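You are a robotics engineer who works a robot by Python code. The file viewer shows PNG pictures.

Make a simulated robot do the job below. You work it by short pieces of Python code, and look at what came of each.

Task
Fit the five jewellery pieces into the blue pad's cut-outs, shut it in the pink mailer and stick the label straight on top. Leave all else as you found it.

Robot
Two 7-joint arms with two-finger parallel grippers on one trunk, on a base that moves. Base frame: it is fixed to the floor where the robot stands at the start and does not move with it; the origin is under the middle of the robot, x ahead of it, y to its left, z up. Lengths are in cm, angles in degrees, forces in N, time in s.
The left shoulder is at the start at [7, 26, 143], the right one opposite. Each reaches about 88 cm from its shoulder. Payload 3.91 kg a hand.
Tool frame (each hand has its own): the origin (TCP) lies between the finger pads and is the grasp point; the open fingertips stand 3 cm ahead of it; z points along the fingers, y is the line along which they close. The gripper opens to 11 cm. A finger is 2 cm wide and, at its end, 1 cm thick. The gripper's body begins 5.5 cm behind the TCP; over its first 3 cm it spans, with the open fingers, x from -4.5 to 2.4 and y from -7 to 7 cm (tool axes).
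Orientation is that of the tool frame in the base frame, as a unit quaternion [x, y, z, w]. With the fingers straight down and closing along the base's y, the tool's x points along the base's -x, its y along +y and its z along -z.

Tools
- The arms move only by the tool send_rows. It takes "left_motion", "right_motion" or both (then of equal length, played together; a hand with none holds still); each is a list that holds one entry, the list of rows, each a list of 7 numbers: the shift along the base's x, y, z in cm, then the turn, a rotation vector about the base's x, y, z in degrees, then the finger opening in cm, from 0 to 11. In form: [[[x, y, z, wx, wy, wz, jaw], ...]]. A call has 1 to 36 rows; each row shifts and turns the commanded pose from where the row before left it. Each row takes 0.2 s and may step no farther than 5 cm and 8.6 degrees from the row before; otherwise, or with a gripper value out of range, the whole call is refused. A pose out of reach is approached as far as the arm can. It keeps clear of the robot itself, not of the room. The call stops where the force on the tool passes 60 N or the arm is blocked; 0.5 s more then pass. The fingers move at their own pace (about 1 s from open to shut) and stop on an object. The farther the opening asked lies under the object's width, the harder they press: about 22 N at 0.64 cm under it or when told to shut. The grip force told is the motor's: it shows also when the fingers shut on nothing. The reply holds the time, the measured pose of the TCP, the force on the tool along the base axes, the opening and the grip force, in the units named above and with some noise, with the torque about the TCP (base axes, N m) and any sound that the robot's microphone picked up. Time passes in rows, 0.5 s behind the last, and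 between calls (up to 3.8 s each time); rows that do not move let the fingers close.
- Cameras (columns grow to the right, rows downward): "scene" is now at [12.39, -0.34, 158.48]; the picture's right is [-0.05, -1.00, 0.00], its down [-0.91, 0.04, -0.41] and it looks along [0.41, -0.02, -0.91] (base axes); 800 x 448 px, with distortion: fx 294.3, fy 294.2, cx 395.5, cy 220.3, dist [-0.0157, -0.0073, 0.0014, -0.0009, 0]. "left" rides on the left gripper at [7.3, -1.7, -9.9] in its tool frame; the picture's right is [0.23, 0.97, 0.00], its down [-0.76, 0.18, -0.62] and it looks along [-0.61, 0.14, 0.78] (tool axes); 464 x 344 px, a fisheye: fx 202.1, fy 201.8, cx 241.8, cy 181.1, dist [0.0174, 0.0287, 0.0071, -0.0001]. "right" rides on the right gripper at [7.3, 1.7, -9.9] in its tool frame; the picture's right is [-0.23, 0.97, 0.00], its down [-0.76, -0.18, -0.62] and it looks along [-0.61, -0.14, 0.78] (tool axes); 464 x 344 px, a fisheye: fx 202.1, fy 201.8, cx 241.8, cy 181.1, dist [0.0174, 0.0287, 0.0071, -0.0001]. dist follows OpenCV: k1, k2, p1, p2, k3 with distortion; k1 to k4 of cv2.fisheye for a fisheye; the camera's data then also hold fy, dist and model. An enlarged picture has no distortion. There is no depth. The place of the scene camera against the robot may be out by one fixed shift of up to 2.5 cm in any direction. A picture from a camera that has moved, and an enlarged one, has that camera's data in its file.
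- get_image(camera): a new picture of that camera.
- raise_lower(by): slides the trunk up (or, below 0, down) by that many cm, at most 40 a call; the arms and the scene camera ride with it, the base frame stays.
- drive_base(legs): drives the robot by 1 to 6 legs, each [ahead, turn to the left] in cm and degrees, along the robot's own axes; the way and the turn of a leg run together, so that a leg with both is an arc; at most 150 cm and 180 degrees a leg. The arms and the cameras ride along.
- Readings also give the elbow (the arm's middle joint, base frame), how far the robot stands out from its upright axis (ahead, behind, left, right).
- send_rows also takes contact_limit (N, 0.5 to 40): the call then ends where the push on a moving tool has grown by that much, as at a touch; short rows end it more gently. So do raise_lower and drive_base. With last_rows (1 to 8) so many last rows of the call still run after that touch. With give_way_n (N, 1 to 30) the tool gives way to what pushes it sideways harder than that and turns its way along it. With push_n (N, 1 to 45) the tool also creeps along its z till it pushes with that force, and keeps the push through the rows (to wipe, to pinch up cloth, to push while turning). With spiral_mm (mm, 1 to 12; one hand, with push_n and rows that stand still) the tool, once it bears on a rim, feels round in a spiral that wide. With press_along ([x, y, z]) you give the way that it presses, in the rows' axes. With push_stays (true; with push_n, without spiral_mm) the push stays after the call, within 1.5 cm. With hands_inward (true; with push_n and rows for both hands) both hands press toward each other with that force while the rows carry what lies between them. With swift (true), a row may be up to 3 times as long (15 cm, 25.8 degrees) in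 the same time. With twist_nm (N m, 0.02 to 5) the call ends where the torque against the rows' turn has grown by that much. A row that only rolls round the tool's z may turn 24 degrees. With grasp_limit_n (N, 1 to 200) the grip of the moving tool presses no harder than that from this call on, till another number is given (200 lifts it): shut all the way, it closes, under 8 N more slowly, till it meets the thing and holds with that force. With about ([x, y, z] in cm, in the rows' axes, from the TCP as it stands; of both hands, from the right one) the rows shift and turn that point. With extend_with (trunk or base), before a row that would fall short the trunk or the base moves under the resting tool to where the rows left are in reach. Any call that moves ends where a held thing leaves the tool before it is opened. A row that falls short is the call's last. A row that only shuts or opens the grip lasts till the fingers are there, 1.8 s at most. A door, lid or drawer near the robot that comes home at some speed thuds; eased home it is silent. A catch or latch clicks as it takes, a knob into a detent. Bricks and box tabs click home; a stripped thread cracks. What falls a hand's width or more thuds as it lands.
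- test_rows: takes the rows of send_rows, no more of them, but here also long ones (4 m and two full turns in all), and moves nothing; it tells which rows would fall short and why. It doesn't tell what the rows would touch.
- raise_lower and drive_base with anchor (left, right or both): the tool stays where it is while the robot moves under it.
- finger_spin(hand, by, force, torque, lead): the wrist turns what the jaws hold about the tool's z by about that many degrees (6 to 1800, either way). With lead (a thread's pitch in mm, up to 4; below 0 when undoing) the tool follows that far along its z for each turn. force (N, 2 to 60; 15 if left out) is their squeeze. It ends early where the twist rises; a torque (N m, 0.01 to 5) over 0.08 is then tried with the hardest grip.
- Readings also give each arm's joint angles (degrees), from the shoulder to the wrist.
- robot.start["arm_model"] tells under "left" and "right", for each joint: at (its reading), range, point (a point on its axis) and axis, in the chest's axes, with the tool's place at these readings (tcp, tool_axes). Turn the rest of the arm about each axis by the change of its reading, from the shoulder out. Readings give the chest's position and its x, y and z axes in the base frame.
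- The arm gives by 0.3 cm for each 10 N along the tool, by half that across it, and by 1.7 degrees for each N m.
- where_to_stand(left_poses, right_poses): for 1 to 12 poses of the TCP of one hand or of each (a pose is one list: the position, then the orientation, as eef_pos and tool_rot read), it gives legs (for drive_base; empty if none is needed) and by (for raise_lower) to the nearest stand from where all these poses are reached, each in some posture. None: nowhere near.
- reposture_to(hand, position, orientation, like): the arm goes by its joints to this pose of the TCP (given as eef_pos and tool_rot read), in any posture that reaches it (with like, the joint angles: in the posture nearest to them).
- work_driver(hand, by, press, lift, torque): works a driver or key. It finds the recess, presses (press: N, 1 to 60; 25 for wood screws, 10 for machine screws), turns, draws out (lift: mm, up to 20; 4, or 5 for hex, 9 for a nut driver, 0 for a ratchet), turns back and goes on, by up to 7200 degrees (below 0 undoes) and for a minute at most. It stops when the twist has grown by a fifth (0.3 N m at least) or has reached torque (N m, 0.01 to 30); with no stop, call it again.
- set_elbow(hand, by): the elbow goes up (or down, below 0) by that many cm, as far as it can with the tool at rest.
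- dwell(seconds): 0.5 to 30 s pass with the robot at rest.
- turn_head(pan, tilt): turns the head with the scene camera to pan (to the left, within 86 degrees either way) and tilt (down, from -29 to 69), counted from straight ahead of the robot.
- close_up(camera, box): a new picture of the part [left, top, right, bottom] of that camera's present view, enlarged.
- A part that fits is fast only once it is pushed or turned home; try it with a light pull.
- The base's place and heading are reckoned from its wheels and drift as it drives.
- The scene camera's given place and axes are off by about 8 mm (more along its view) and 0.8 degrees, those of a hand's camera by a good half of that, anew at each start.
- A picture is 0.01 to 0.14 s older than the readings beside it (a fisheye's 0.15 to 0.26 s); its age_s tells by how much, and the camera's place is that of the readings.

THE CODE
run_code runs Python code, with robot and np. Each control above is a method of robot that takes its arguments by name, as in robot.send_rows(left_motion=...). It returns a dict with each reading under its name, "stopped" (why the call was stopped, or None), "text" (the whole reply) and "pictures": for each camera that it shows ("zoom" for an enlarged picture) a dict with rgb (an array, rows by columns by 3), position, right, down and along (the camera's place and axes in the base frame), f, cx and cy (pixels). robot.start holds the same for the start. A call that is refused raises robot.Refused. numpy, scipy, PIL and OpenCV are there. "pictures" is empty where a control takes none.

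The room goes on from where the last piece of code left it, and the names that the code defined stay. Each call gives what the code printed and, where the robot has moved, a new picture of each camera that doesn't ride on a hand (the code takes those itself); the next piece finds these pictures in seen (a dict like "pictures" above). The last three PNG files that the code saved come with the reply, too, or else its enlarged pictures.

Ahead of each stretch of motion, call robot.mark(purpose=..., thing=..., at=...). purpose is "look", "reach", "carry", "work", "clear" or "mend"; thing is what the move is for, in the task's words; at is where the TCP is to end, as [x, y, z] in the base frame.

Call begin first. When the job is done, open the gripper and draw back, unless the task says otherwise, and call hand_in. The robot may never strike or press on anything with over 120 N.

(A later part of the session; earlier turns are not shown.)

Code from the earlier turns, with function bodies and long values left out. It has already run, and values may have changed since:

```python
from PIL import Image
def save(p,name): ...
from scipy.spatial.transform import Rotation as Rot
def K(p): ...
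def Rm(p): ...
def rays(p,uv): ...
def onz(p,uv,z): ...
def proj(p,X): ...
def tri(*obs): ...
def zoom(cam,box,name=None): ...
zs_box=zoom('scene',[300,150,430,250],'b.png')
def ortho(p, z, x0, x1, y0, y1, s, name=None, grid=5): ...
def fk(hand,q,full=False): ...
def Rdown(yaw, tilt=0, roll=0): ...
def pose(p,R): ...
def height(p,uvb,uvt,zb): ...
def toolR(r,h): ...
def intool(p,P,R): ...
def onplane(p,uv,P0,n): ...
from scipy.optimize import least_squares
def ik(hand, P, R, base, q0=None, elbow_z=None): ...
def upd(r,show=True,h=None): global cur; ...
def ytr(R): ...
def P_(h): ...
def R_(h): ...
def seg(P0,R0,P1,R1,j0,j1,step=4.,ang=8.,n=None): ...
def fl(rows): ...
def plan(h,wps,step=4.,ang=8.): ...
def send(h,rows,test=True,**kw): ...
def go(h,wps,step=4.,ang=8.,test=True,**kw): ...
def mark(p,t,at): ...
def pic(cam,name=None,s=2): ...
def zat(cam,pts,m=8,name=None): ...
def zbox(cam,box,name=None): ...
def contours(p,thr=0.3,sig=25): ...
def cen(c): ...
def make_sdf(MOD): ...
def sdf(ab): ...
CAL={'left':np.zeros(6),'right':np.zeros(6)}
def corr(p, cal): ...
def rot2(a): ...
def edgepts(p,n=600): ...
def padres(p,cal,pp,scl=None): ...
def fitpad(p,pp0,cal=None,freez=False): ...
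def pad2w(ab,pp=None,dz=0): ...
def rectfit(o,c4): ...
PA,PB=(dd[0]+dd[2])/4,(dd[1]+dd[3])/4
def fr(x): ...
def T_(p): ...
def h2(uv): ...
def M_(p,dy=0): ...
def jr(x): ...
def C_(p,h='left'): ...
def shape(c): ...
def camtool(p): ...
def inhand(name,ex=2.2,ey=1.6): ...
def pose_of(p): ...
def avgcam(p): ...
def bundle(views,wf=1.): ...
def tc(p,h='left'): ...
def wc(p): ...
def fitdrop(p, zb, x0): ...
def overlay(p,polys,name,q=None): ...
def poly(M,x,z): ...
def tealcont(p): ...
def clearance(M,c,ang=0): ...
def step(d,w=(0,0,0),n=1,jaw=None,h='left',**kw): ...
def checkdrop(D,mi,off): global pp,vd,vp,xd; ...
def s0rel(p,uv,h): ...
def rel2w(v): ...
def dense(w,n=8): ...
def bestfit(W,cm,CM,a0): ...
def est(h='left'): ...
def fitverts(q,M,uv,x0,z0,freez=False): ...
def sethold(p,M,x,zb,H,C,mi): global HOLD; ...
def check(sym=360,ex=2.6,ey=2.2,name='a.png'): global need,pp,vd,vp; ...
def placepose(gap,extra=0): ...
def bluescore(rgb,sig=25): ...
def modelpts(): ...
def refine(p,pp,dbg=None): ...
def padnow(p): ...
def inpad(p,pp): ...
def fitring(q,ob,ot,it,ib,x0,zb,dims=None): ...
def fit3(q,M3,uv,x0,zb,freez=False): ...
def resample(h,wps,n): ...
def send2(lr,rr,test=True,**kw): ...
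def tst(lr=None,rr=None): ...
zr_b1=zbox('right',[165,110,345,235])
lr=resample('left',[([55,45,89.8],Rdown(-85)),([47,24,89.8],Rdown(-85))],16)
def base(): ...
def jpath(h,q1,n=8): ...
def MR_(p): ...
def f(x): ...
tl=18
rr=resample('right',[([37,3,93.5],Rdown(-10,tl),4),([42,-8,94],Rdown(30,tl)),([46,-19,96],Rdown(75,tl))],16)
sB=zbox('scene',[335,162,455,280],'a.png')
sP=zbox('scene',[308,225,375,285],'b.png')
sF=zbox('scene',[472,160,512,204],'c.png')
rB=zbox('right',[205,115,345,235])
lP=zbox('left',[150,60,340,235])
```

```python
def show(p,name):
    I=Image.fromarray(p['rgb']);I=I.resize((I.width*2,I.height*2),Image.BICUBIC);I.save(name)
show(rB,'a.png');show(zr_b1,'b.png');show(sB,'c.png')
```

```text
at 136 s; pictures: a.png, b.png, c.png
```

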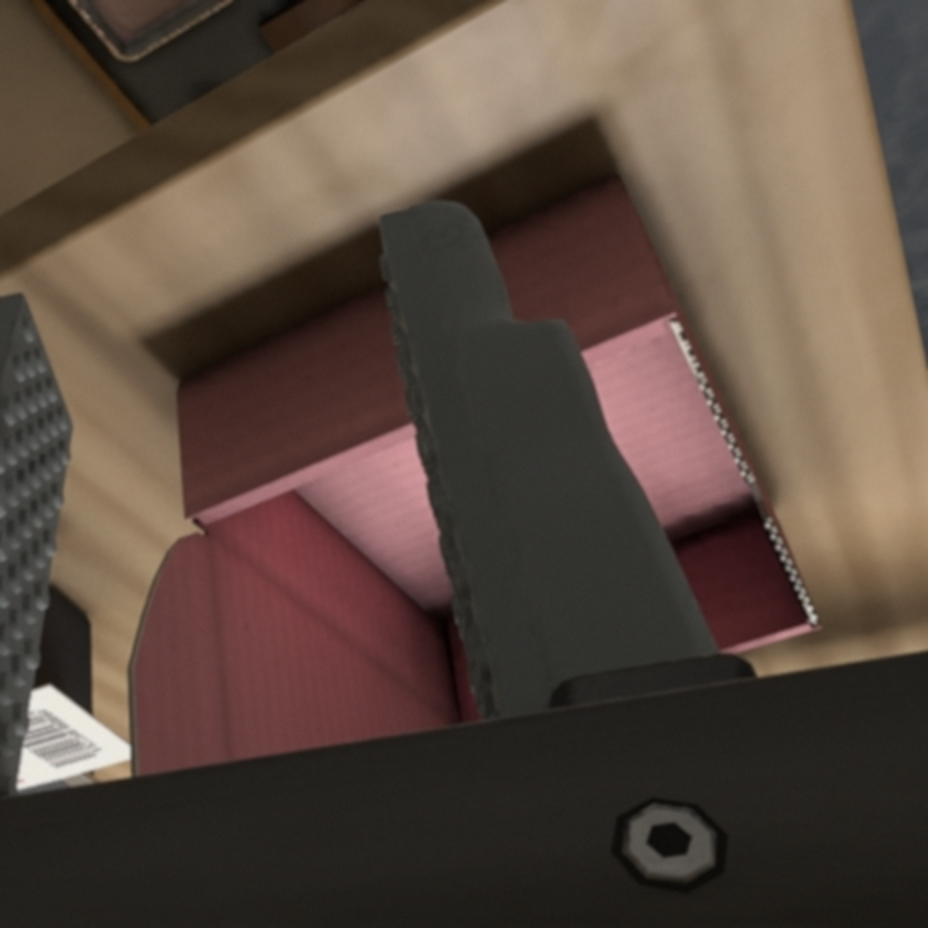

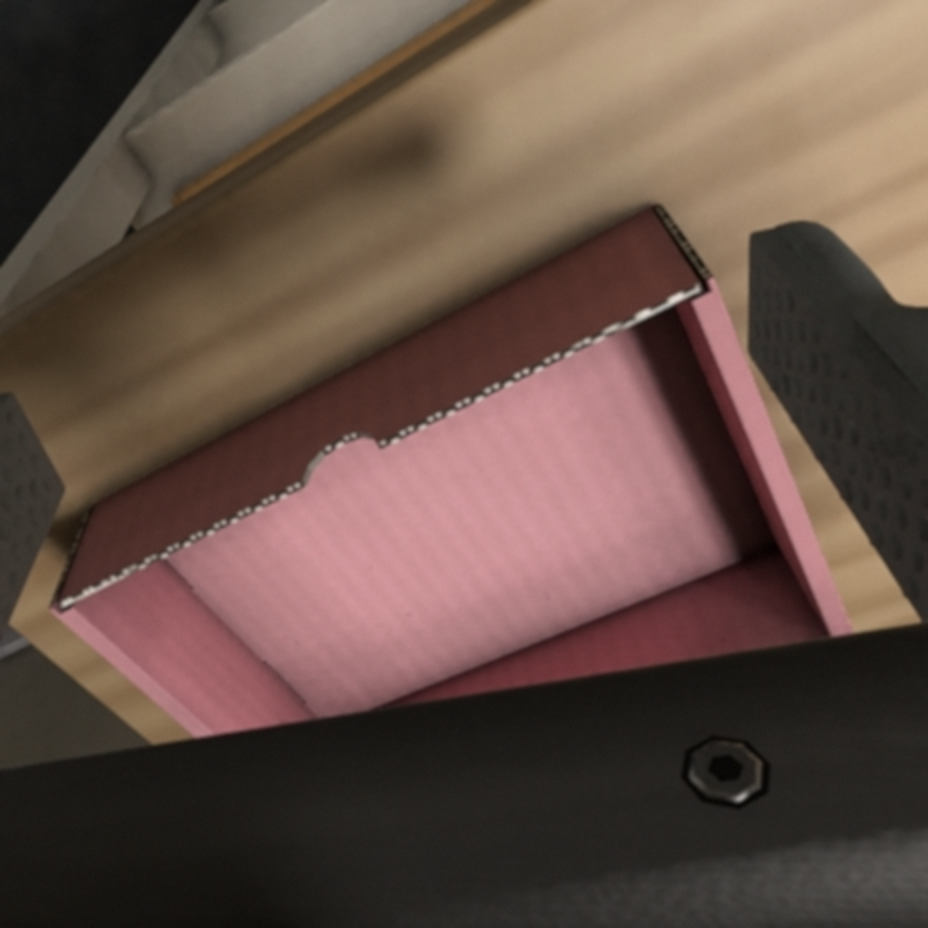

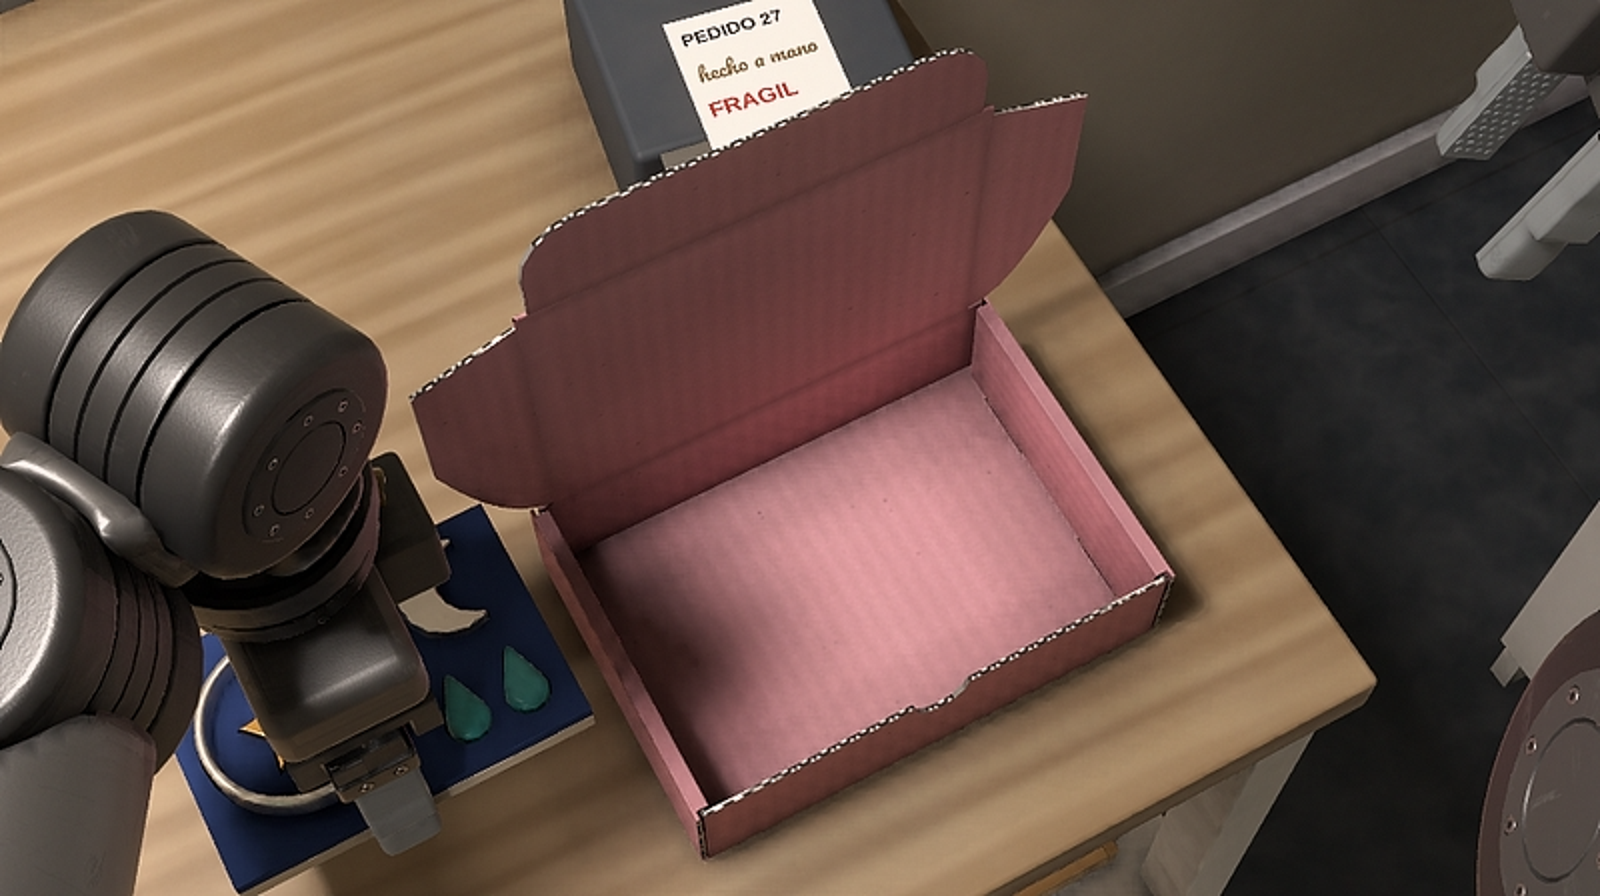

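```python
Pe,Re=pose_of(lP);pp0=np.r_[Pe[:2]+rot2(5.3)@[0,-.6],Pe[2]-1.8,5.3]
f_=refine(lP,pp0);f_=refine(lP,f_[0]);print(pp0,f_);ppH=f_[0]
PRr,RRr=P_('right'),R_('right')
KN=[(sP,(250,410),pad2w([-PA,PB],ppH,-.6)[0]),(sP,(596,233),pad2w([-PA,-PB],ppH,-.6)[0]),(sP,(485,25),pad2w([PA,-PB],ppH)[0]),
    (sF,(274,230),PRr+RRr.apply([-.955,-2.06,3])),(sF,(335,236),PRr+RRr.apply([.955,-2.06,3])),(sF,(319,362),PRr+RRr.apply([-.955,2.06,3]))]
OB=[(zr_b1,'r',(660,204),(-1,1,0)),(zr_b1,'r',(714,278),(-1,1,1)),(zr_b1,'r',(88,508),(-1,-1,0)),(zr_b1,'r',(51,607),(-1,-1,1)),
 (rB,'r',(618,178),(-1,-1,0)),(rB,'r',(678,313),(-1,-1,1)),(rB,'r',(178,384),(1,-1,0)),(rB,'r',(186,517),(1,-1,1)),(rB,'r',(821,627),(-1,1,1)),
 (sB,'s',(703,861),(-1,1,0)),(sB,'s',(696,822),(-1,1,1)),(sB,'s',(1175,575),(-1,-1,1)),(sB,'s',(1160,624),(-1,-1,0)),(sB,'s',(532,513),(1,1,1)),(sB,'s',(990,303),(1,-1,1))]
def rerr(q,uv,X): return np.cross(rays(q,uv)[0],X-q['position'])
def f(x):
    out=[rerr(corr(p,x[6:]),uv,X) for p,uv,X in KN]
    for p,c,uv,k in OB:
        X=np.r_[x[:2]+rot2(x[2])@[k[0]*x[3],k[1]*x[4]],80+k[2]*x[5]]
        out.append(rerr(corr(p,x[6:] if c=='s' else CAL['right']),h2(uv),X))
    return np.r_[np.concatenate(out)/.1,x[6:9]/1.5,x[9:]/.7]
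s=least_squares(f,np.r_[46,4,5,6.7,9.5,5,np.zeros(6)]);print(s.x,np.linalg.norm(s.fun[:-6].reshape(-1,3),axis=1)*.1)
BOX=s.x[:6].copy();CAL['scene']=s.x[6:].copy()
def S_(p): return corr(p,CAL['scene'])
def b2w(v): v=np.asarray(v,float).reshape(-1,3);return np.squeeze(np.c_[v[:,:2]@rot2(BOX[2]).T+BOX[:2],v[:,2]+80])
def w2b(v): v=np.asarray(v,float).reshape(-1,3);return np.squeeze(np.c_[(v[:,:2]-BOX[:2])@rot2(BOX[2]),v[:,2]-80])
print('inner tops',w2b(onz(S_(sB),h2([(547,511),(977,309),(1157,574),(707,803)]),80+BOX[5])))
print('floor',w2b(onz(S_(sB),h2([(581,555),(971,368)]),80.2)))
# old scene views tied to the box
def tie(p,obs):
    X=np.array([b2w([k[0]*BOX[3],k[1]*BOX[4],k[2]*BOX[5]]) for _,k in obs]);uv=[u for u,_ in obs];q=S_(p)
    def mk(x):
        r=dict(q);R=Rot.from_euler('z',x[2],degrees=True);c=np.r_[BOX[:2],0];r['position']=R.apply(q['position']-c)+c+[x[0],x[1],x[3]]
        for k in('right','down','along'): r[k]=R.apply(q[k])
        return r
    s=least_squares(lambda x:np.r_[(proj(mk(x),X)-uv).ravel(),x[3]*2],np.zeros(4));print(s.x,s.fun.std());return mk(s.x)
q0=tie(zs_box,[((249,404),(-1,1,1)),((573,355),(-1,-1,1)),((234,207),(1,1,1)),((266,432),(-1,1,0)),((573,385),(-1,-1,0))])
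for nm,a_,b_ in (('Lflap tip',(138,118),(411,401)),('Lflap root',(201,97),(515,329)),('lid TL',(200,91),(513,319)),('lid TR',(522,49),(992,107)),('Rflap tip',(591,59),(1087,97)),('Rflap root',(523,54),(995,113))):
    X,e=tri((q0,a_),(S_(sB),h2(b_)));print(nm,w2b(X),e[0])
```

```text
[46.91 23.6  88.05  5.3 ] (array([46.91, 23.52, 87.98,  5.08]), 0.0069, 87, 102)
[46.88  5.54  4.71  6.7   9.75  4.52 -0.06  0.81  0.72  0.45 -0.12  0.75] [0.07 0.12 0.12 0.05 0.02 0.04 0.12 0.07 0.2  0.14 0.19 0.13 0.1  0.13
 0.29 0.05 0.09 0.06 0.07 0.04 0.16]
inner tops [[ 6.47  9.26  4.52]
 [ 6.54 -9.09  4.52]
 [-6.32 -9.16  4.52]
 [-6.36  9.14  4.52]]
floor [[ 6.32  8.4   0.2 ]
 [ 6.43 -9.05  0.2 ]]
[-0.94 -1.07 -1.01 -0.11] 1.1841484815316352
Lflap tip [ 6.57 12.71 15.69] 0.10862009325960682
Lflap root [ 6.46  8.88 17.15] 0.020756940751975383
lid TL [ 6.59  8.83 17.52] 0.01711618108473961
lid TR [ 6.69 -8.87 17.28] 0.014816651335031773
Rflap tip [  6.63 -12.79  15.49] 0.008082036658874288
Rflap root [ 6.5  -8.9  17.11] 0.0399278952832402
at 136 s; pictures: none, as the robot has not moved
```

```python
Rp=Rdown(BOX[2]-90+.2)
mark('carry','blue pad',b2w([0,.6,3.5]))
wp=[(b2w([-.6,17.5,9.5]),Rp,None,1.2),(b2w([-.4,2,8.8]),None,None,2.5),(b2w([-.1,.6,8.4]),None,None,.8)]
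tst(plan('left',wp+[(b2w([0,.6,3.3]),)]))
go('left',wp)
upd(robot.dwell(seconds=.5),h='left')
lB=zbox('left',[90,20,400,235],'a.png');sb=zbox('scene',[335,162,455,280],'b.png');rB2=zbox('right',[205,115,345,235],'c.png')
```

```text
left hand would fall short: row 5, 6, 7, 8, 9, 10, 11 (row 5: the arm would meet the robot's body; short by 1.2 cm and 0.0 degrees; the last pose is in reach with the trunk moved by -5.0 cm; with extend_with the robot looks for a place from which the rows are in reach)
NOT SENT: left hand would fall short: row 5, 6, 7, 8, 9, 10, 11 (row 5: the arm would meet the robot's body; short by 1.2 cm and 0.0 degrees; another posture of the arm reaches the last pose; with extend_with the robot looks for a place from which the rows are in reach)
Traceback (most recent call last):
  File "code95", line 6, in <module>
    go('left',wp)
    ~~^^^^^^^^^^^
  File "code18", line 37, in go
    def go(h,wps,step=4.,ang=8.,test=True,**kw): return send(h,plan(h,wps,step,ang),test,**kw)
                                                        ~~~~^^^^^^^^^^^^^^^^^^^^^^^^^^^^^^^^^^
  File "code18", line 34, in send
    if 'every row' not in t: print('NOT SENT:',t);raise RuntimeError(t)
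                                                  ^^^^^^^^^^^^^^^^^^^^^
RuntimeError: left hand would fall short: row 5, 6, 7, 8, 9, 10, 11 (row 5: the arm would meet the robot's body; short by 1.2 cm and 0.0 degrees; another posture of the arm reaches the last pose; with extend_with the robot looks for a place from which the rows are in reach)
at 136 s; pictures: scene
```

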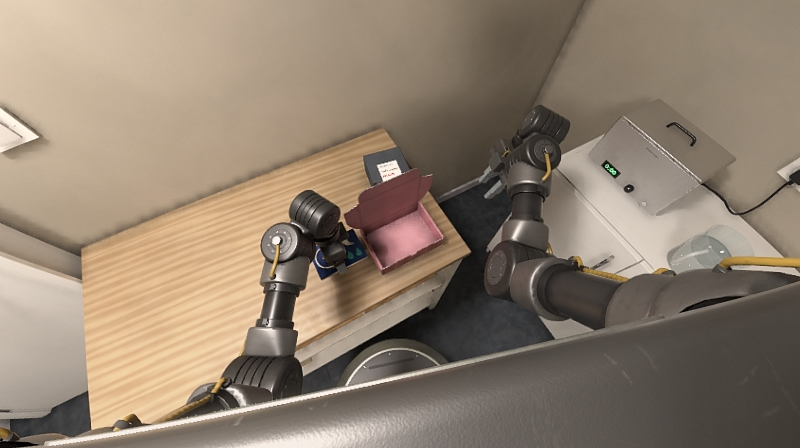

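```python
r=upd(robot.drive_base(legs=[[-5,-11]],anchor='both'))
sB2=zbox('scene',[290,145,410,263]);show(sB2,'a.png')
```

```text
left pos [46.88, 23.94, 89.83] ytr [-85.2  -0.1   0.2] F [-0.9, -0.2, -2.0] w 8.74 gf 21.9 q [8.7, -6.0, -0.2, 91.6, -30.8, -101.8, -29.9] elb [21.16, 40.06, 106.1]
right pos [45.76, -19.2, 96.01] ytr [74.4 17.8  0.1] F [0.1, -0.3, 0.5] w 4.01 gf 0.1 q [38.1, -7.2, 16.8, 58.5, 7.1, -99.8, -113.9] elb [18.62, -7.23, 115.22]
 t 138.0 base [-1.89, 26.28, -24.2] chest [-1.99, 26.28, 142.87] stopped None
at 138 s; pictures: scene, a.png
```

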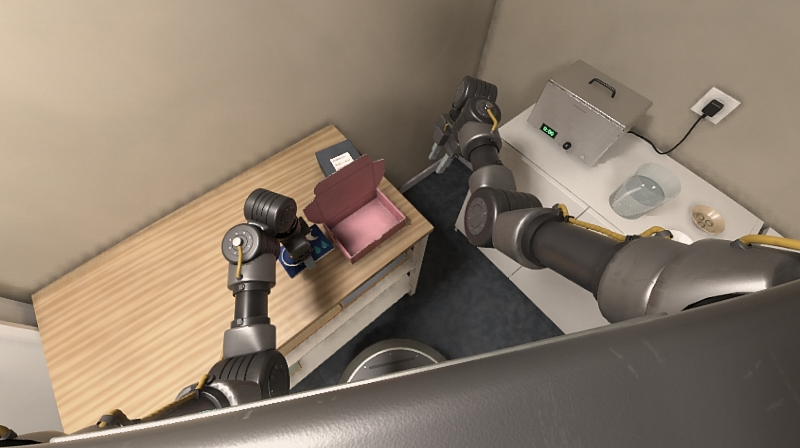

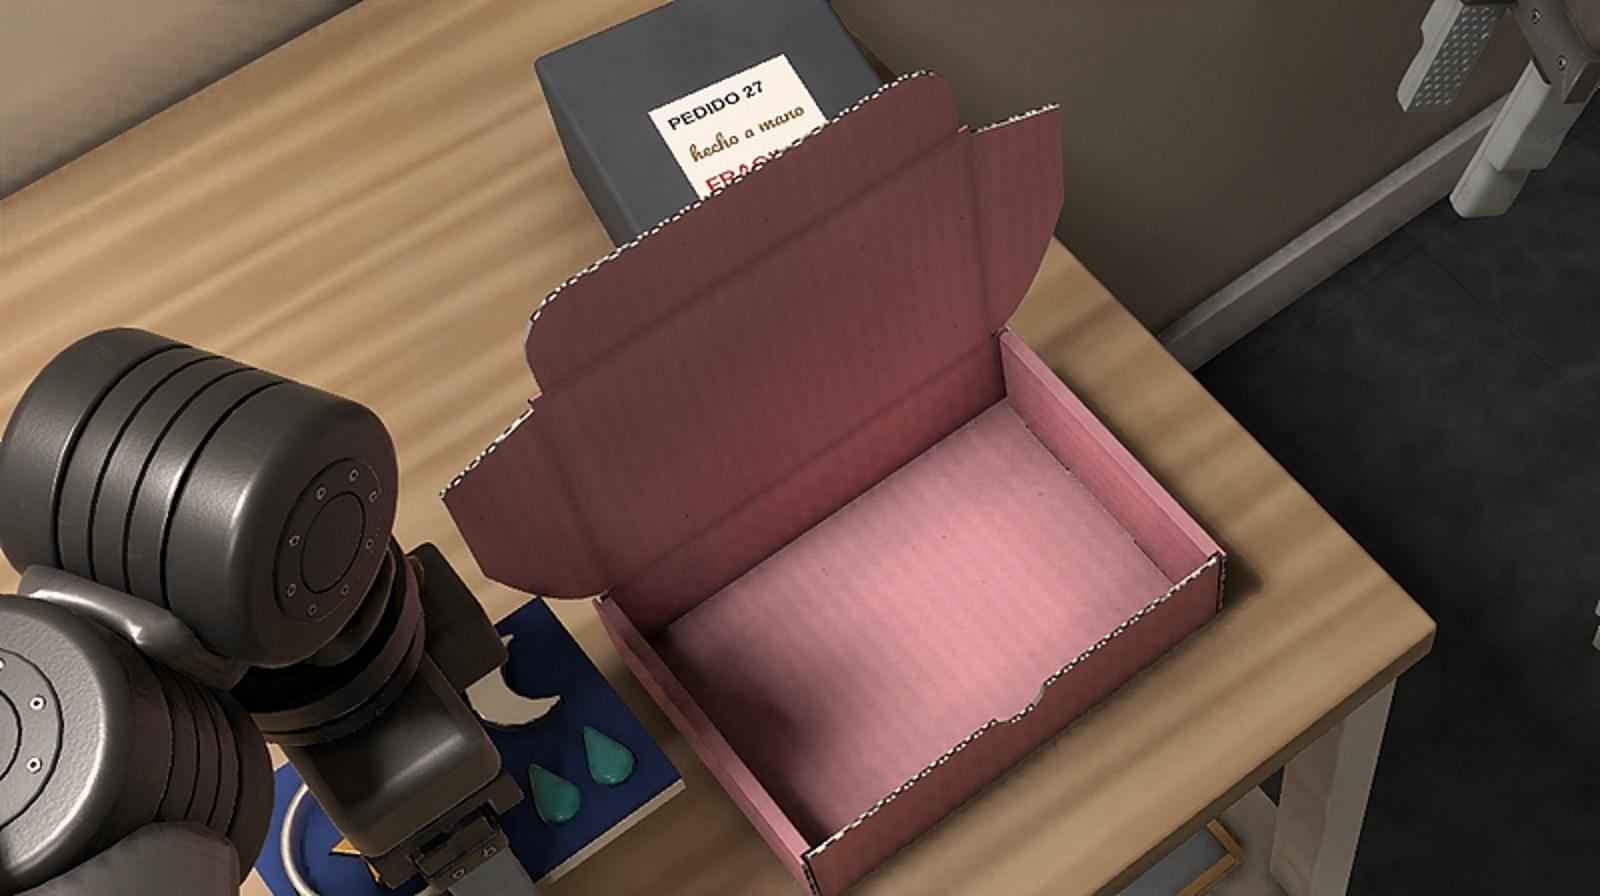

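```python
def fitbox(obs):
    def f(x):
        return np.concatenate([rerr(q,h2(uv),np.r_[x[:2]+rot2(x[2])@[k[0]*BOX[3],k[1]*BOX[4]],80+k[2]*BOX[5]]) for q,uv,k in obs])
    s=least_squares(f,BOX[:3]);print('box',s.x,np.linalg.norm(s.fun.reshape(-1,3),axis=1));return s.x
q=S_(sB2)
BOX[:3]=fitbox([(q,(801,859),(-1,1,1)),(q,(1227,553),(-1,-1,1)),(q,(1222,611),(-1,-1,0)),(q,(593,602),(1,1,1)),(q,(1010,329),(1,-1,1))])
print('check fingers',(proj(q,P_('right')+R_('right').apply([[-.955,-2.06,3],[.955,-2.06,3],[-.955,2.06,3]]))+.5)*2)
Rp=Rdown(BOX[2]-90+.2)
wp=[(b2w([-.6,17.5,9.5]),Rp,None,1.2),(b2w([-.4,2,8.8]),None,None,2.5),(b2w([-.1,.6,8.4]),None,None,.8)]
tst(plan('left',wp+[(b2w([0,.6,3.3]),)]))
go('left',wp)
upd(robot.dwell(seconds=.5),h='left')
lB=zbox('left',[90,20,400,235],'a.png');sb=zbox('scene',[290,145,410,263],'b.png');rB2=zbox('right',[205,115,345,235],'c.png')
```

```text
box [46.85  5.22  4.48] [0.14 0.06 0.07 0.06 0.09]
check fingers [[1403.03  120.32]
 [1446.85  117.97]
 [1446.07  204.48]]
every row is in reach
left pos [46.76, 5.7, 88.32] ytr [-85.2   0.1  -0.1] F [0.4, 0.3, -1.1] w 8.74 gf 21.4 q [28.7, -11.9, -22.8, 56.5, -25.0, -87.0, -10.7] elb [29.45, 31.03, 112.01]
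 t 141.2 base [-1.88, 26.27, -24.2] chest [-2.02, 26.23, 142.81] stopped None
   left joints allow a turn about the tool's z of : [280.0, 0.0]
left pos [46.75, 5.72, 88.34] ytr [-85.2   0.1  -0.1] F [-0.8, -0.2, -1.0] w 8.74 gf 22.5 q [28.6, -11.9, -22.8, 56.6, -25.0, -87.0, -10.7] elb [29.45, 31.03, 112.01]
 t 141.7 base [-1.88, 26.27, -24.2] chest [-2.03, 26.25, 142.81] stopped None
   left_mean force : [0.06, -0.4, -1.09]
   right_mean force : [-0.11, -0.28, -0.18]
at 142 s; pictures: scene, a.png, b.png, c.png
```

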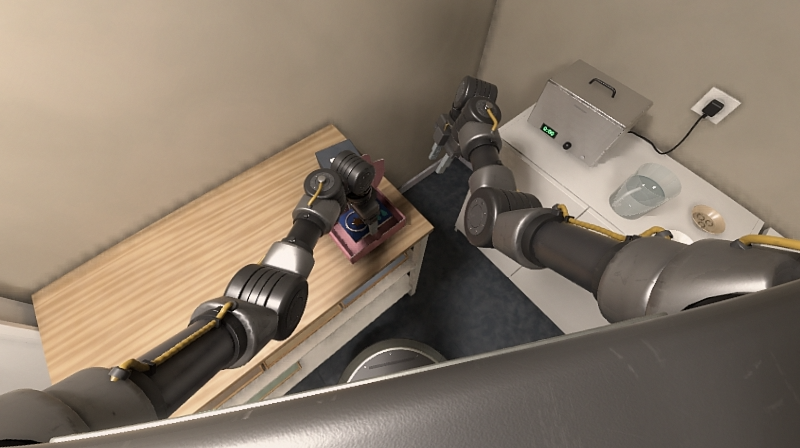

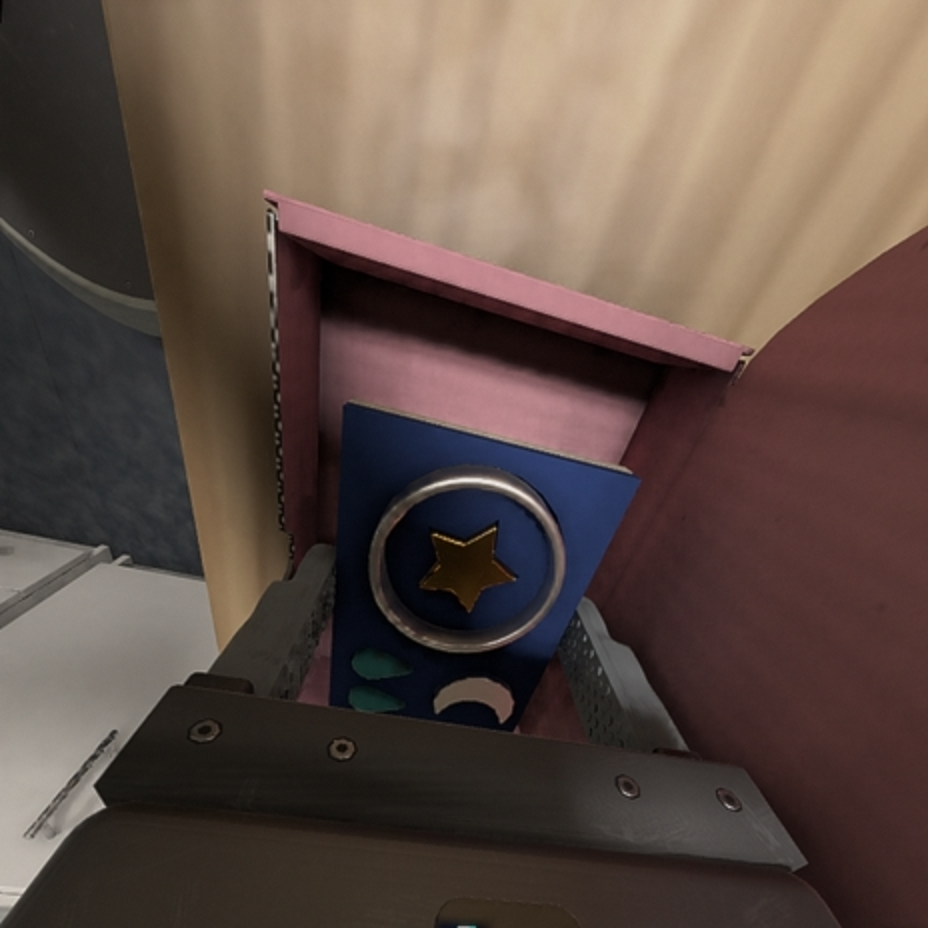

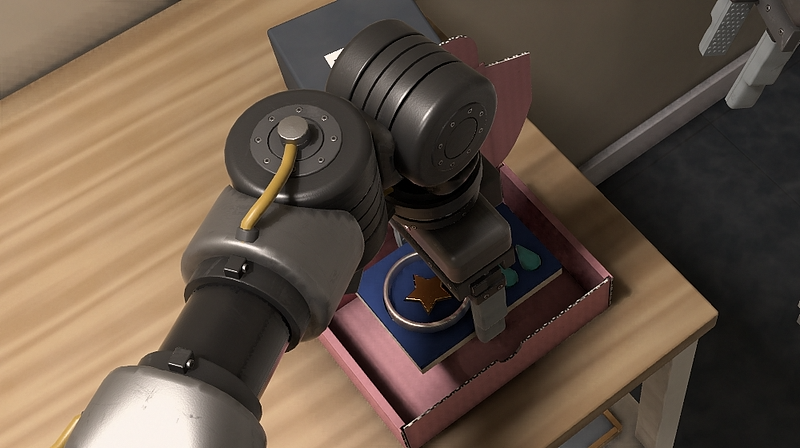

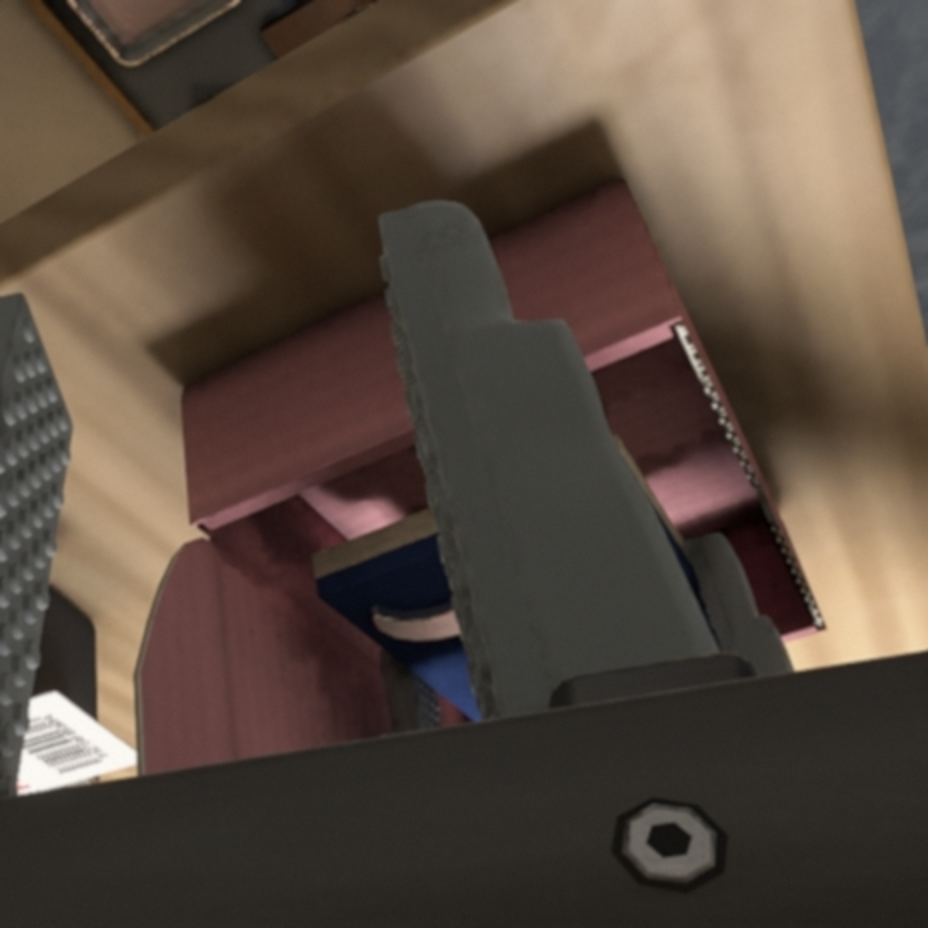

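```python
ql=wc(lB);qr_=C_(rB2,'right')
print(w2b(onz(ql,h2([(265,189),(755,349),(279,232),(733,373),(282,527)]),80+BOX[5])))
BOX[:3]=fitbox([(ql,(265,189),(-1,1,1)),(ql,(755,349),(1,1,1)),(qr_,(622,182),(-1,-1,0)),(qr_,(684,317),(-1,-1,1)),(qr_,(182,389),(1,-1,0)),(qr_,(190,523),(1,-1,1))])
print(w2b(P_('left')))
go('left',[(b2w([0,.6,7.6]),Rdown(BOX[2]-90+.2),None,1),(b2w([0,.6,4]),None,None,.8),(b2w([0,.6,3.25]),None,None,.15)],contact_limit=4)
lB=zbox('left',[90,20,400,235],'a.png');sb=zbox('scene',[290,145,410,263],'b.png')
```

```text
[[-7.03 10.    4.52]
 [ 6.67  9.98  4.52]
 [-6.73  9.33  4.52]
 [ 6.43  9.33  4.52]
 [-6.94  1.34  4.52]]
box [46.74  5.37  4.74] [0.22 0.1  0.14 0.1  0.18 0.07]
[0.03 0.35 8.34]
left pos [46.56, 6.07, 83.35] ytr [-85.2  -0.1   0.1] F [0.6, 0.2, -0.4] w 8.74 gf 22.4 q [31.2, -11.5, -27.6, 43.6, -20.7, -75.3, -11.7] elb [30.99, 30.59, 112.77]
 t 144.8 base [-1.88, 26.27, -24.2] chest [-2.05, 26.26, 142.82] stopped None
   left joints allow a turn about the tool's z of : [220.0, -10.0]
at 145 s; pictures: scene, a.png, b.png
```

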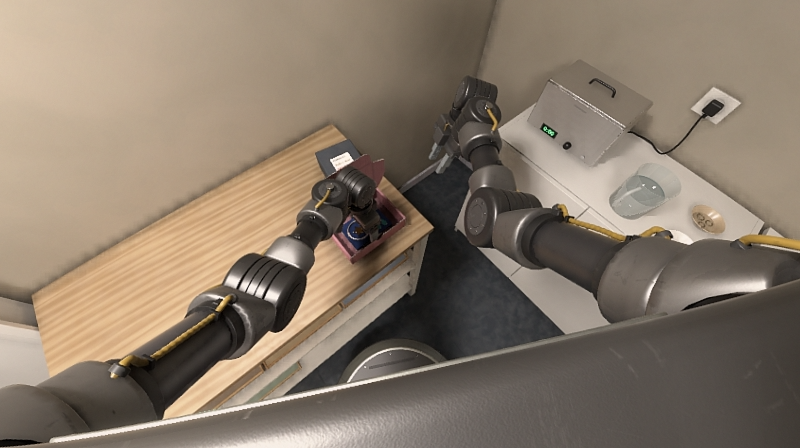

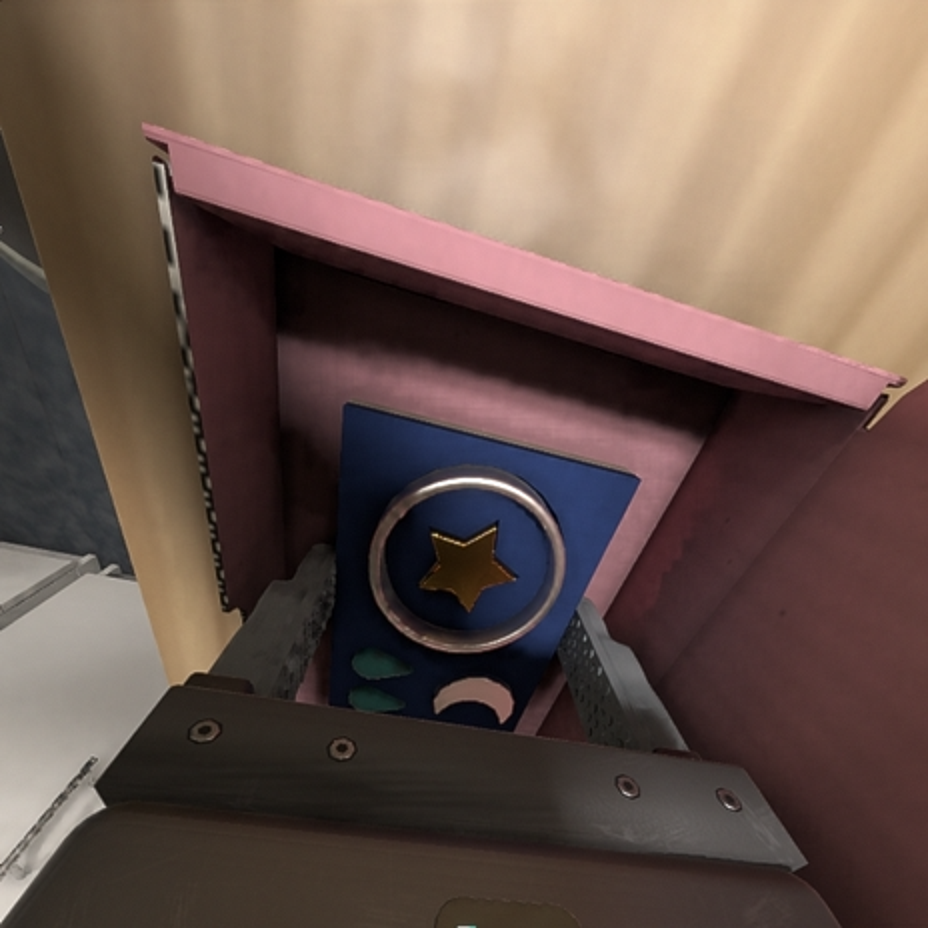

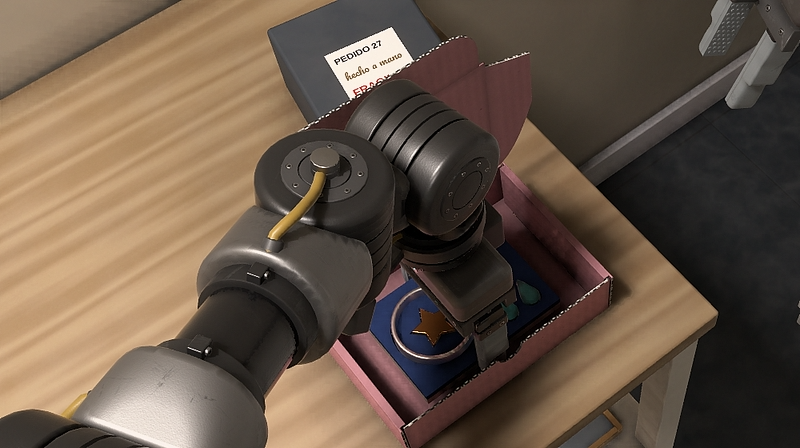

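```python
mark('clear','blue pad',b2w([0,.6,9.5]))
send('left',[[0,0,0,0,0,0,9.4],[0,0,.7,0,0,0,9.4],[0,0,1.5,0,0,0,9.4],[0,0,2,0,0,0,9.4],[0,0,2,0,0,0,9.4]],test=False)
lB3=zbox('left',[110,30,380,235],'a.png')
def Rb(yaw,tilt=0,roll=0): return Rdown(BOX[2]+yaw,tilt,roll)
def tipto(v,R): return b2w(v)-R.apply([0,0,3])
def flappose(s,ang,r=2.6,z=14.,tl=18):
    # s=+1 left, -1 right; ang=fold angle
    d=np.array([-np.sin(np.radians(ang)),s*np.cos(np.radians(ang))]);R=Rb(-s*90+s*ang,tl)
    return tipto([*(np.array([6.6,s*8.87])+r*d),z],R),R
Lw=[(b2w([0,11,15]),Rb(-90,12),3.),(b2w([2,17,17]),Rb(-90,18)),flappose(1,0,7.)]
Rw=[flappose(-1,0,7.)+(3.,)]
tst(resample('left',Lw,10),resample('right',Rw,10))
tst(resample('left',Lw+[flappose(1,a) for a in (0,30,60,90,120,135)]+[flappose(1,135,z=18)],36),None)
tst(None,resample('right',Rw+[flappose(-1,0)],36))
```

```text
left pos [46.58, 6.04, 89.41] ytr [-85.2   0.    0.2] F [0.0, 0.8, 1.0] w 9.45 gf 0.0 q [28.5, -11.7, -21.3, 58.8, -30.9, -89.2, -6.1] elb [29.73, 31.04, 111.9]
 t 146.7 base [-1.88, 26.27, -24.2] chest [-2.02, 26.26, 142.78] stopped None
   left joints allow a turn about the tool's z of : [280.0, 0.0]
right hand would fall short: row 10 (row 10: the arm is stretched; short by 0.6 cm and 1.0 degrees; the last pose is in reach with the trunk moved by -5.0 cm; with extend_with the robot looks for a place from which the rows are in reach)
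left hand would fall short: row 25, 26, 27, 28, 29, 30, 31, 32, 33, 34, 35, 36 (row 25: joint 5, 7 at its end (1 is at the shoulder); short by 0.3 cm and 5.0 degrees; another posture of the arm reaches the last pose; with extend_with the robot looks for a place from which the rows are in reach)
right hand would fall short: row 26 (row 26: the arm is stretched; short by 0.5 cm and 1.0 degrees; another posture of the arm reaches the last pose; with extend_with the robot looks for a place from which the rows are in reach)
at 147 s; pictures: scene, a.png
```

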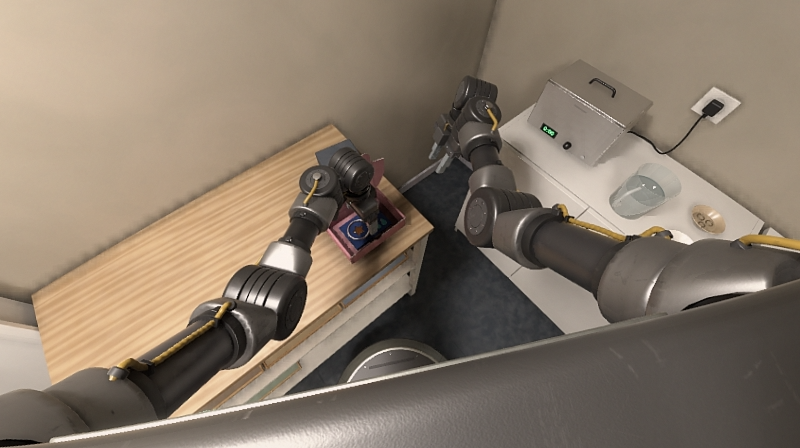

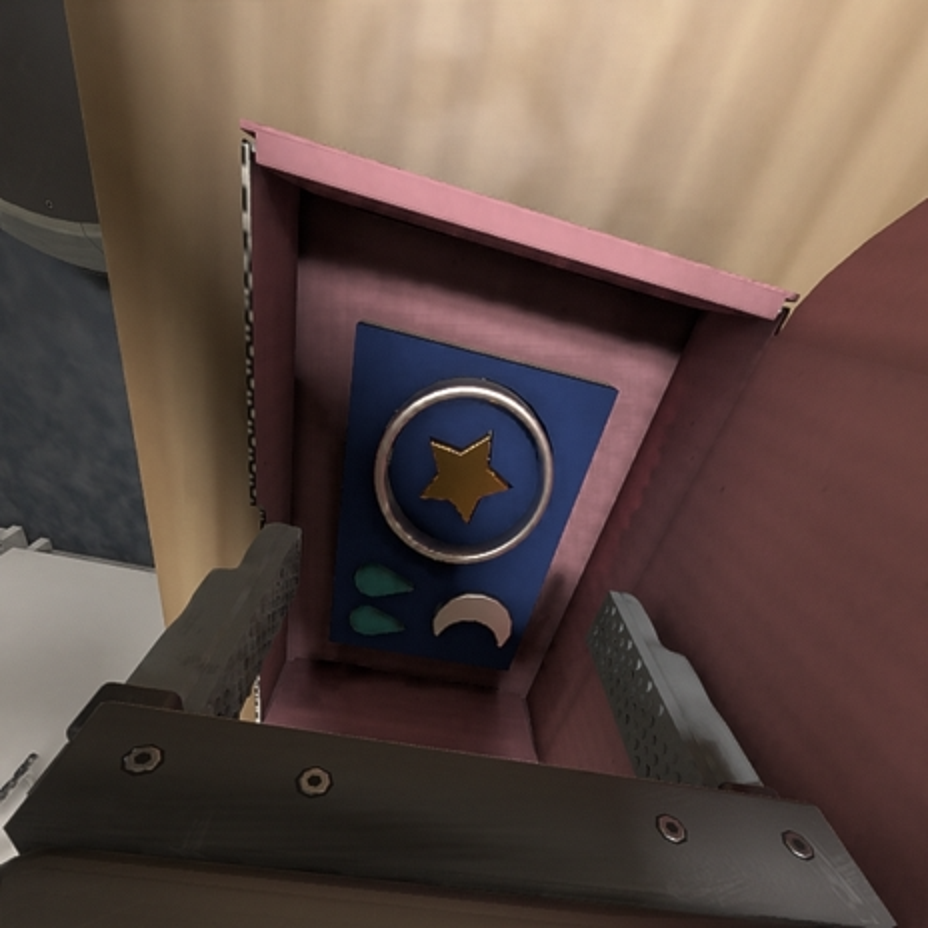

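```python
def rel(h,poses,jaw):
    P,R=P_(h),R_(h);out=[]
    for P1,R1 in poses: out.append([*(P1-P),*np.degrees((R1*R.inv()).as_rotvec()),jaw]);P,R=P1,R1
    return out
angs=list(range(0,141,10))
for tl in (0,5,10,14):
    print('L',tl);tst(rel('left',[(b2w([0,11,14]),Rb(-90,12)),(b2w([3,16,16]),Rb(-90,12)),flappose(1,0,6,tl=tl)]+[flappose(1,a,tl=tl) for a in angs]+[flappose(1,140,z=18,tl=tl)],3))
    print('R',tl);tst(None,rel('right',[flappose(-1,0,8,tl=tl),flappose(-1,0,7,tl=tl),flappose(-1,0,6,tl=tl)]+[flappose(-1,a,tl=tl) for a in angs[:3]],3))
```

```text
L 0
left hand would fall short: row 14, 15, 16, 17, 18, 19 (row 14: joint 5, 7 at its end (1 is at the shoulder); short by 0.5 cm and 12.0 degrees; another posture of the arm reaches the last pose; with extend_with the robot looks for a place from which the rows are in reach)
R 0
every row is in reach
L 5
left hand would fall short: row 13, 14, 15, 16, 17, 18, 19 (row 13: joint 5, 7 at its end (1 is at the shoulder); short by 0.3 cm and 7.0 degrees; another posture of the arm reaches the last pose; with extend_with the robot looks for a place from which the rows are in reach)
R 5
every row is in reach
L 10
left hand would fall short: row 13, 14, 15, 16, 17, 18, 19 (row 13: joint 5, 7 at its end (1 is at the shoulder); short by 0.6 cm and 10.0 degrees; another posture of the arm reaches the last pose; with extend_with the robot looks for a place from which the rows are in reach)
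R 10
every row is in reach
L 14
left hand would fall short: row 12, 13, 14, 15, 16, 17, 18, 19 (row 12: joint 5, 7 at its end (1 is at the shoulder); short by 0.2 cm and 4.0 degrees; another posture of the arm reaches the last pose; with extend_with the robot looks for a place from which the rows are in reach)
R 14
every row is in reach
at 147 s; pictures: scene
```

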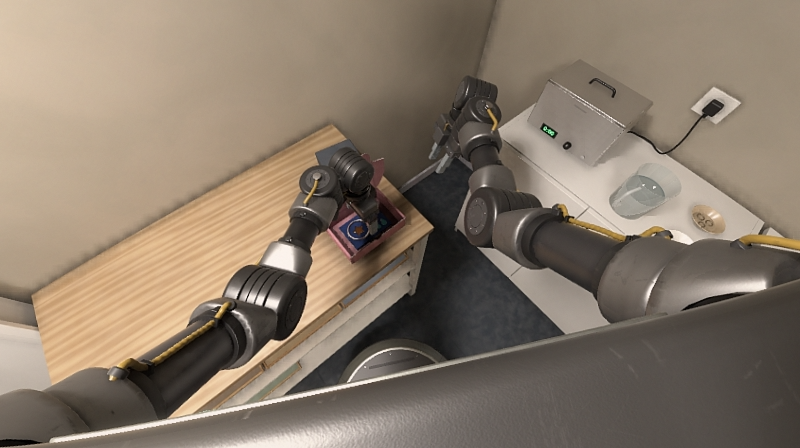

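```python
mark('reach',"pink mailer's side flaps",flappose(1,0,tl=10)[0])
Lw=[(b2w([0,11,14]),Rb(-90,8),3.),(b2w([3,16,16.5]),Rb(-90,10)),flappose(1,0,6.5,tl=10)]
Rw=[(b2w([4,-18.5,17]),Rb(85,12),3.),flappose(-1,0,6.5,tl=10)]
send2(resample('left',Lw,8)+[[0]*6+[3]],resample('right',Rw,8)+[[0]*6+[3]])
PLx=pic('left','a.png');PRy=pic('right','b.png');sb=zbox('scene',[280,125,420,263],'c.png')
```

```text
left pos [51.97, 21.78, 97.17] ytr [-85.4  10.1   0.1] F [0.3, 0.7, 0.7] w 2.98 gf 0.0 q [66.7, 29.7, -91.8, 90.6, -65.8, -19.5, 83.8] elb [49.93, 49.3, 129.32]
right pos [54.61, -9.94, 97.06] ytr [94.5  9.7  0.1] F [0.3, 0.6, -0.1] w 3.02 gf 0.0 q [52.5, -12.2, 2.4, 29.6, 1.8, -86.0, -111.7] elb [25.38, -5.81, 122.99]
 t 151.4 base [-1.89, 26.28, -24.2] chest [-2.14, 26.29, 142.88] stopped None
   left joints allow a turn about the tool's z of : [270.0, -90.0]
   right joints allow a turn about the tool's z of : [310.0, -90.0]
at 151 s; pictures: scene, a.png, b.png, c.png
```

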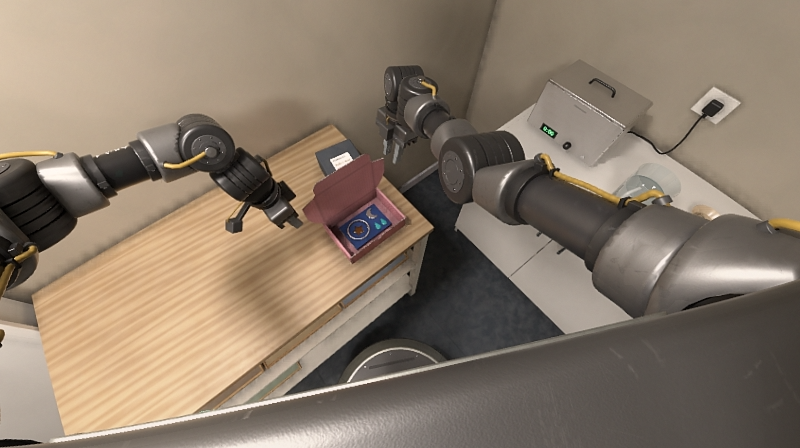

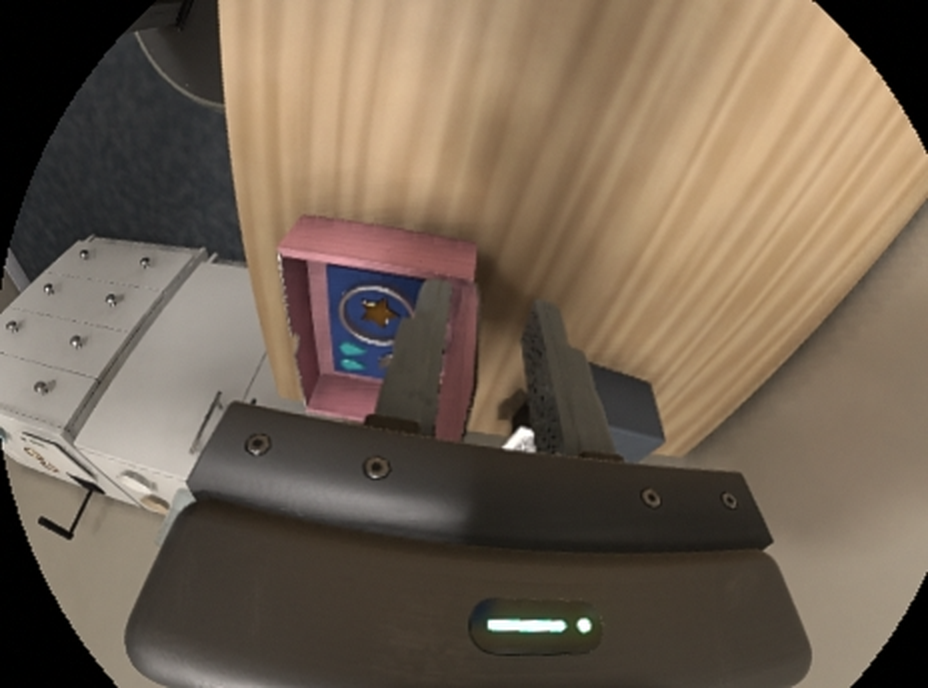

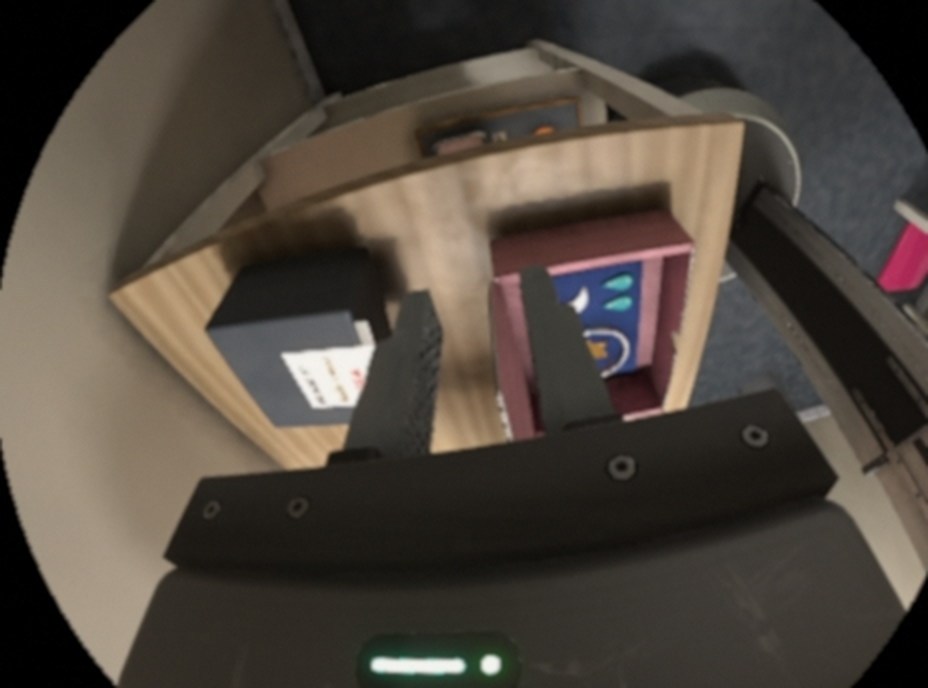

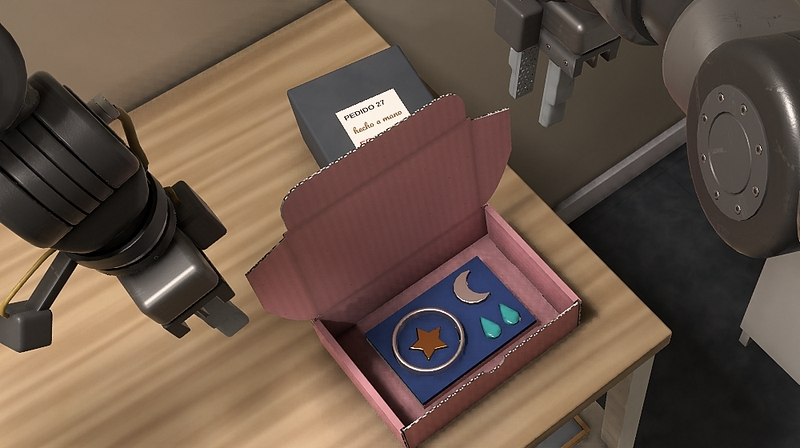

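```python
sb1=sb
def bdir(v): return np.r_[rot2(BOX[2])@np.array(v[:2],float),v[2]]
lF=zat('left',b2w([[4,12.7,5],[9,12.7,17],[4,12.7,17],[9,9,4]]),3,'a.png');rF=zat('right',b2w([[4,-12.7,5],[9,-12.7,17],[4,-12.7,17],[9,-9,4]]),3,'b.png')
def flapoutline(s,ang=0,lid=90):
    P=np.array([[0,12.65],[3.85,11.1],[3.85,6.],[2.6,2.8],[1.2,.6],[0,.4]])
    c,sn=np.cos(np.radians(lid)),np.sin(np.radians(lid));out=[]
    for r,l in P:
        n=r*np.sin(np.radians(ang));out.append([6.6-l*c-n*sn*1,s*(8.87+r*np.cos(np.radians(ang))),4.5+l*sn-n*c])
    return b2w(out)
overlay(lF,[(flapoutline(1),'lime')],'a.png');overlay(rF,[(flapoutline(-1),'lime')],'b.png',C_(rF,'right'))
rLab=zbox('right',[100,120,200,220],'c.png')
A=[0,0]+list(range(8,97,8))
for k in (13,14): tst(rel('left',[flappose(1,a,tl=10) for a in A[:k]],0),rel('right',[flappose(-1,a,tl=10) for a in A[:k]],0))
```

```text
left hand would fall short: row 13 (row 13: joint 5, 7 at its end (1 is at the shoulder); short by 0.5 cm and 8.0 degrees; another posture of the arm reaches the last pose; with extend_with the robot looks for a place from which the rows are in reach)
left hand would fall short: row 13, 14 (row 13: joint 5, 7 at its end (1 is at the shoulder); short by 0.5 cm and 8.0 degrees; another posture of the arm reaches the last pose; with extend_with the robot looks for a place from which the rows are in reach)
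at 151 s; pictures: scene, a.png, b.png, c.png
```

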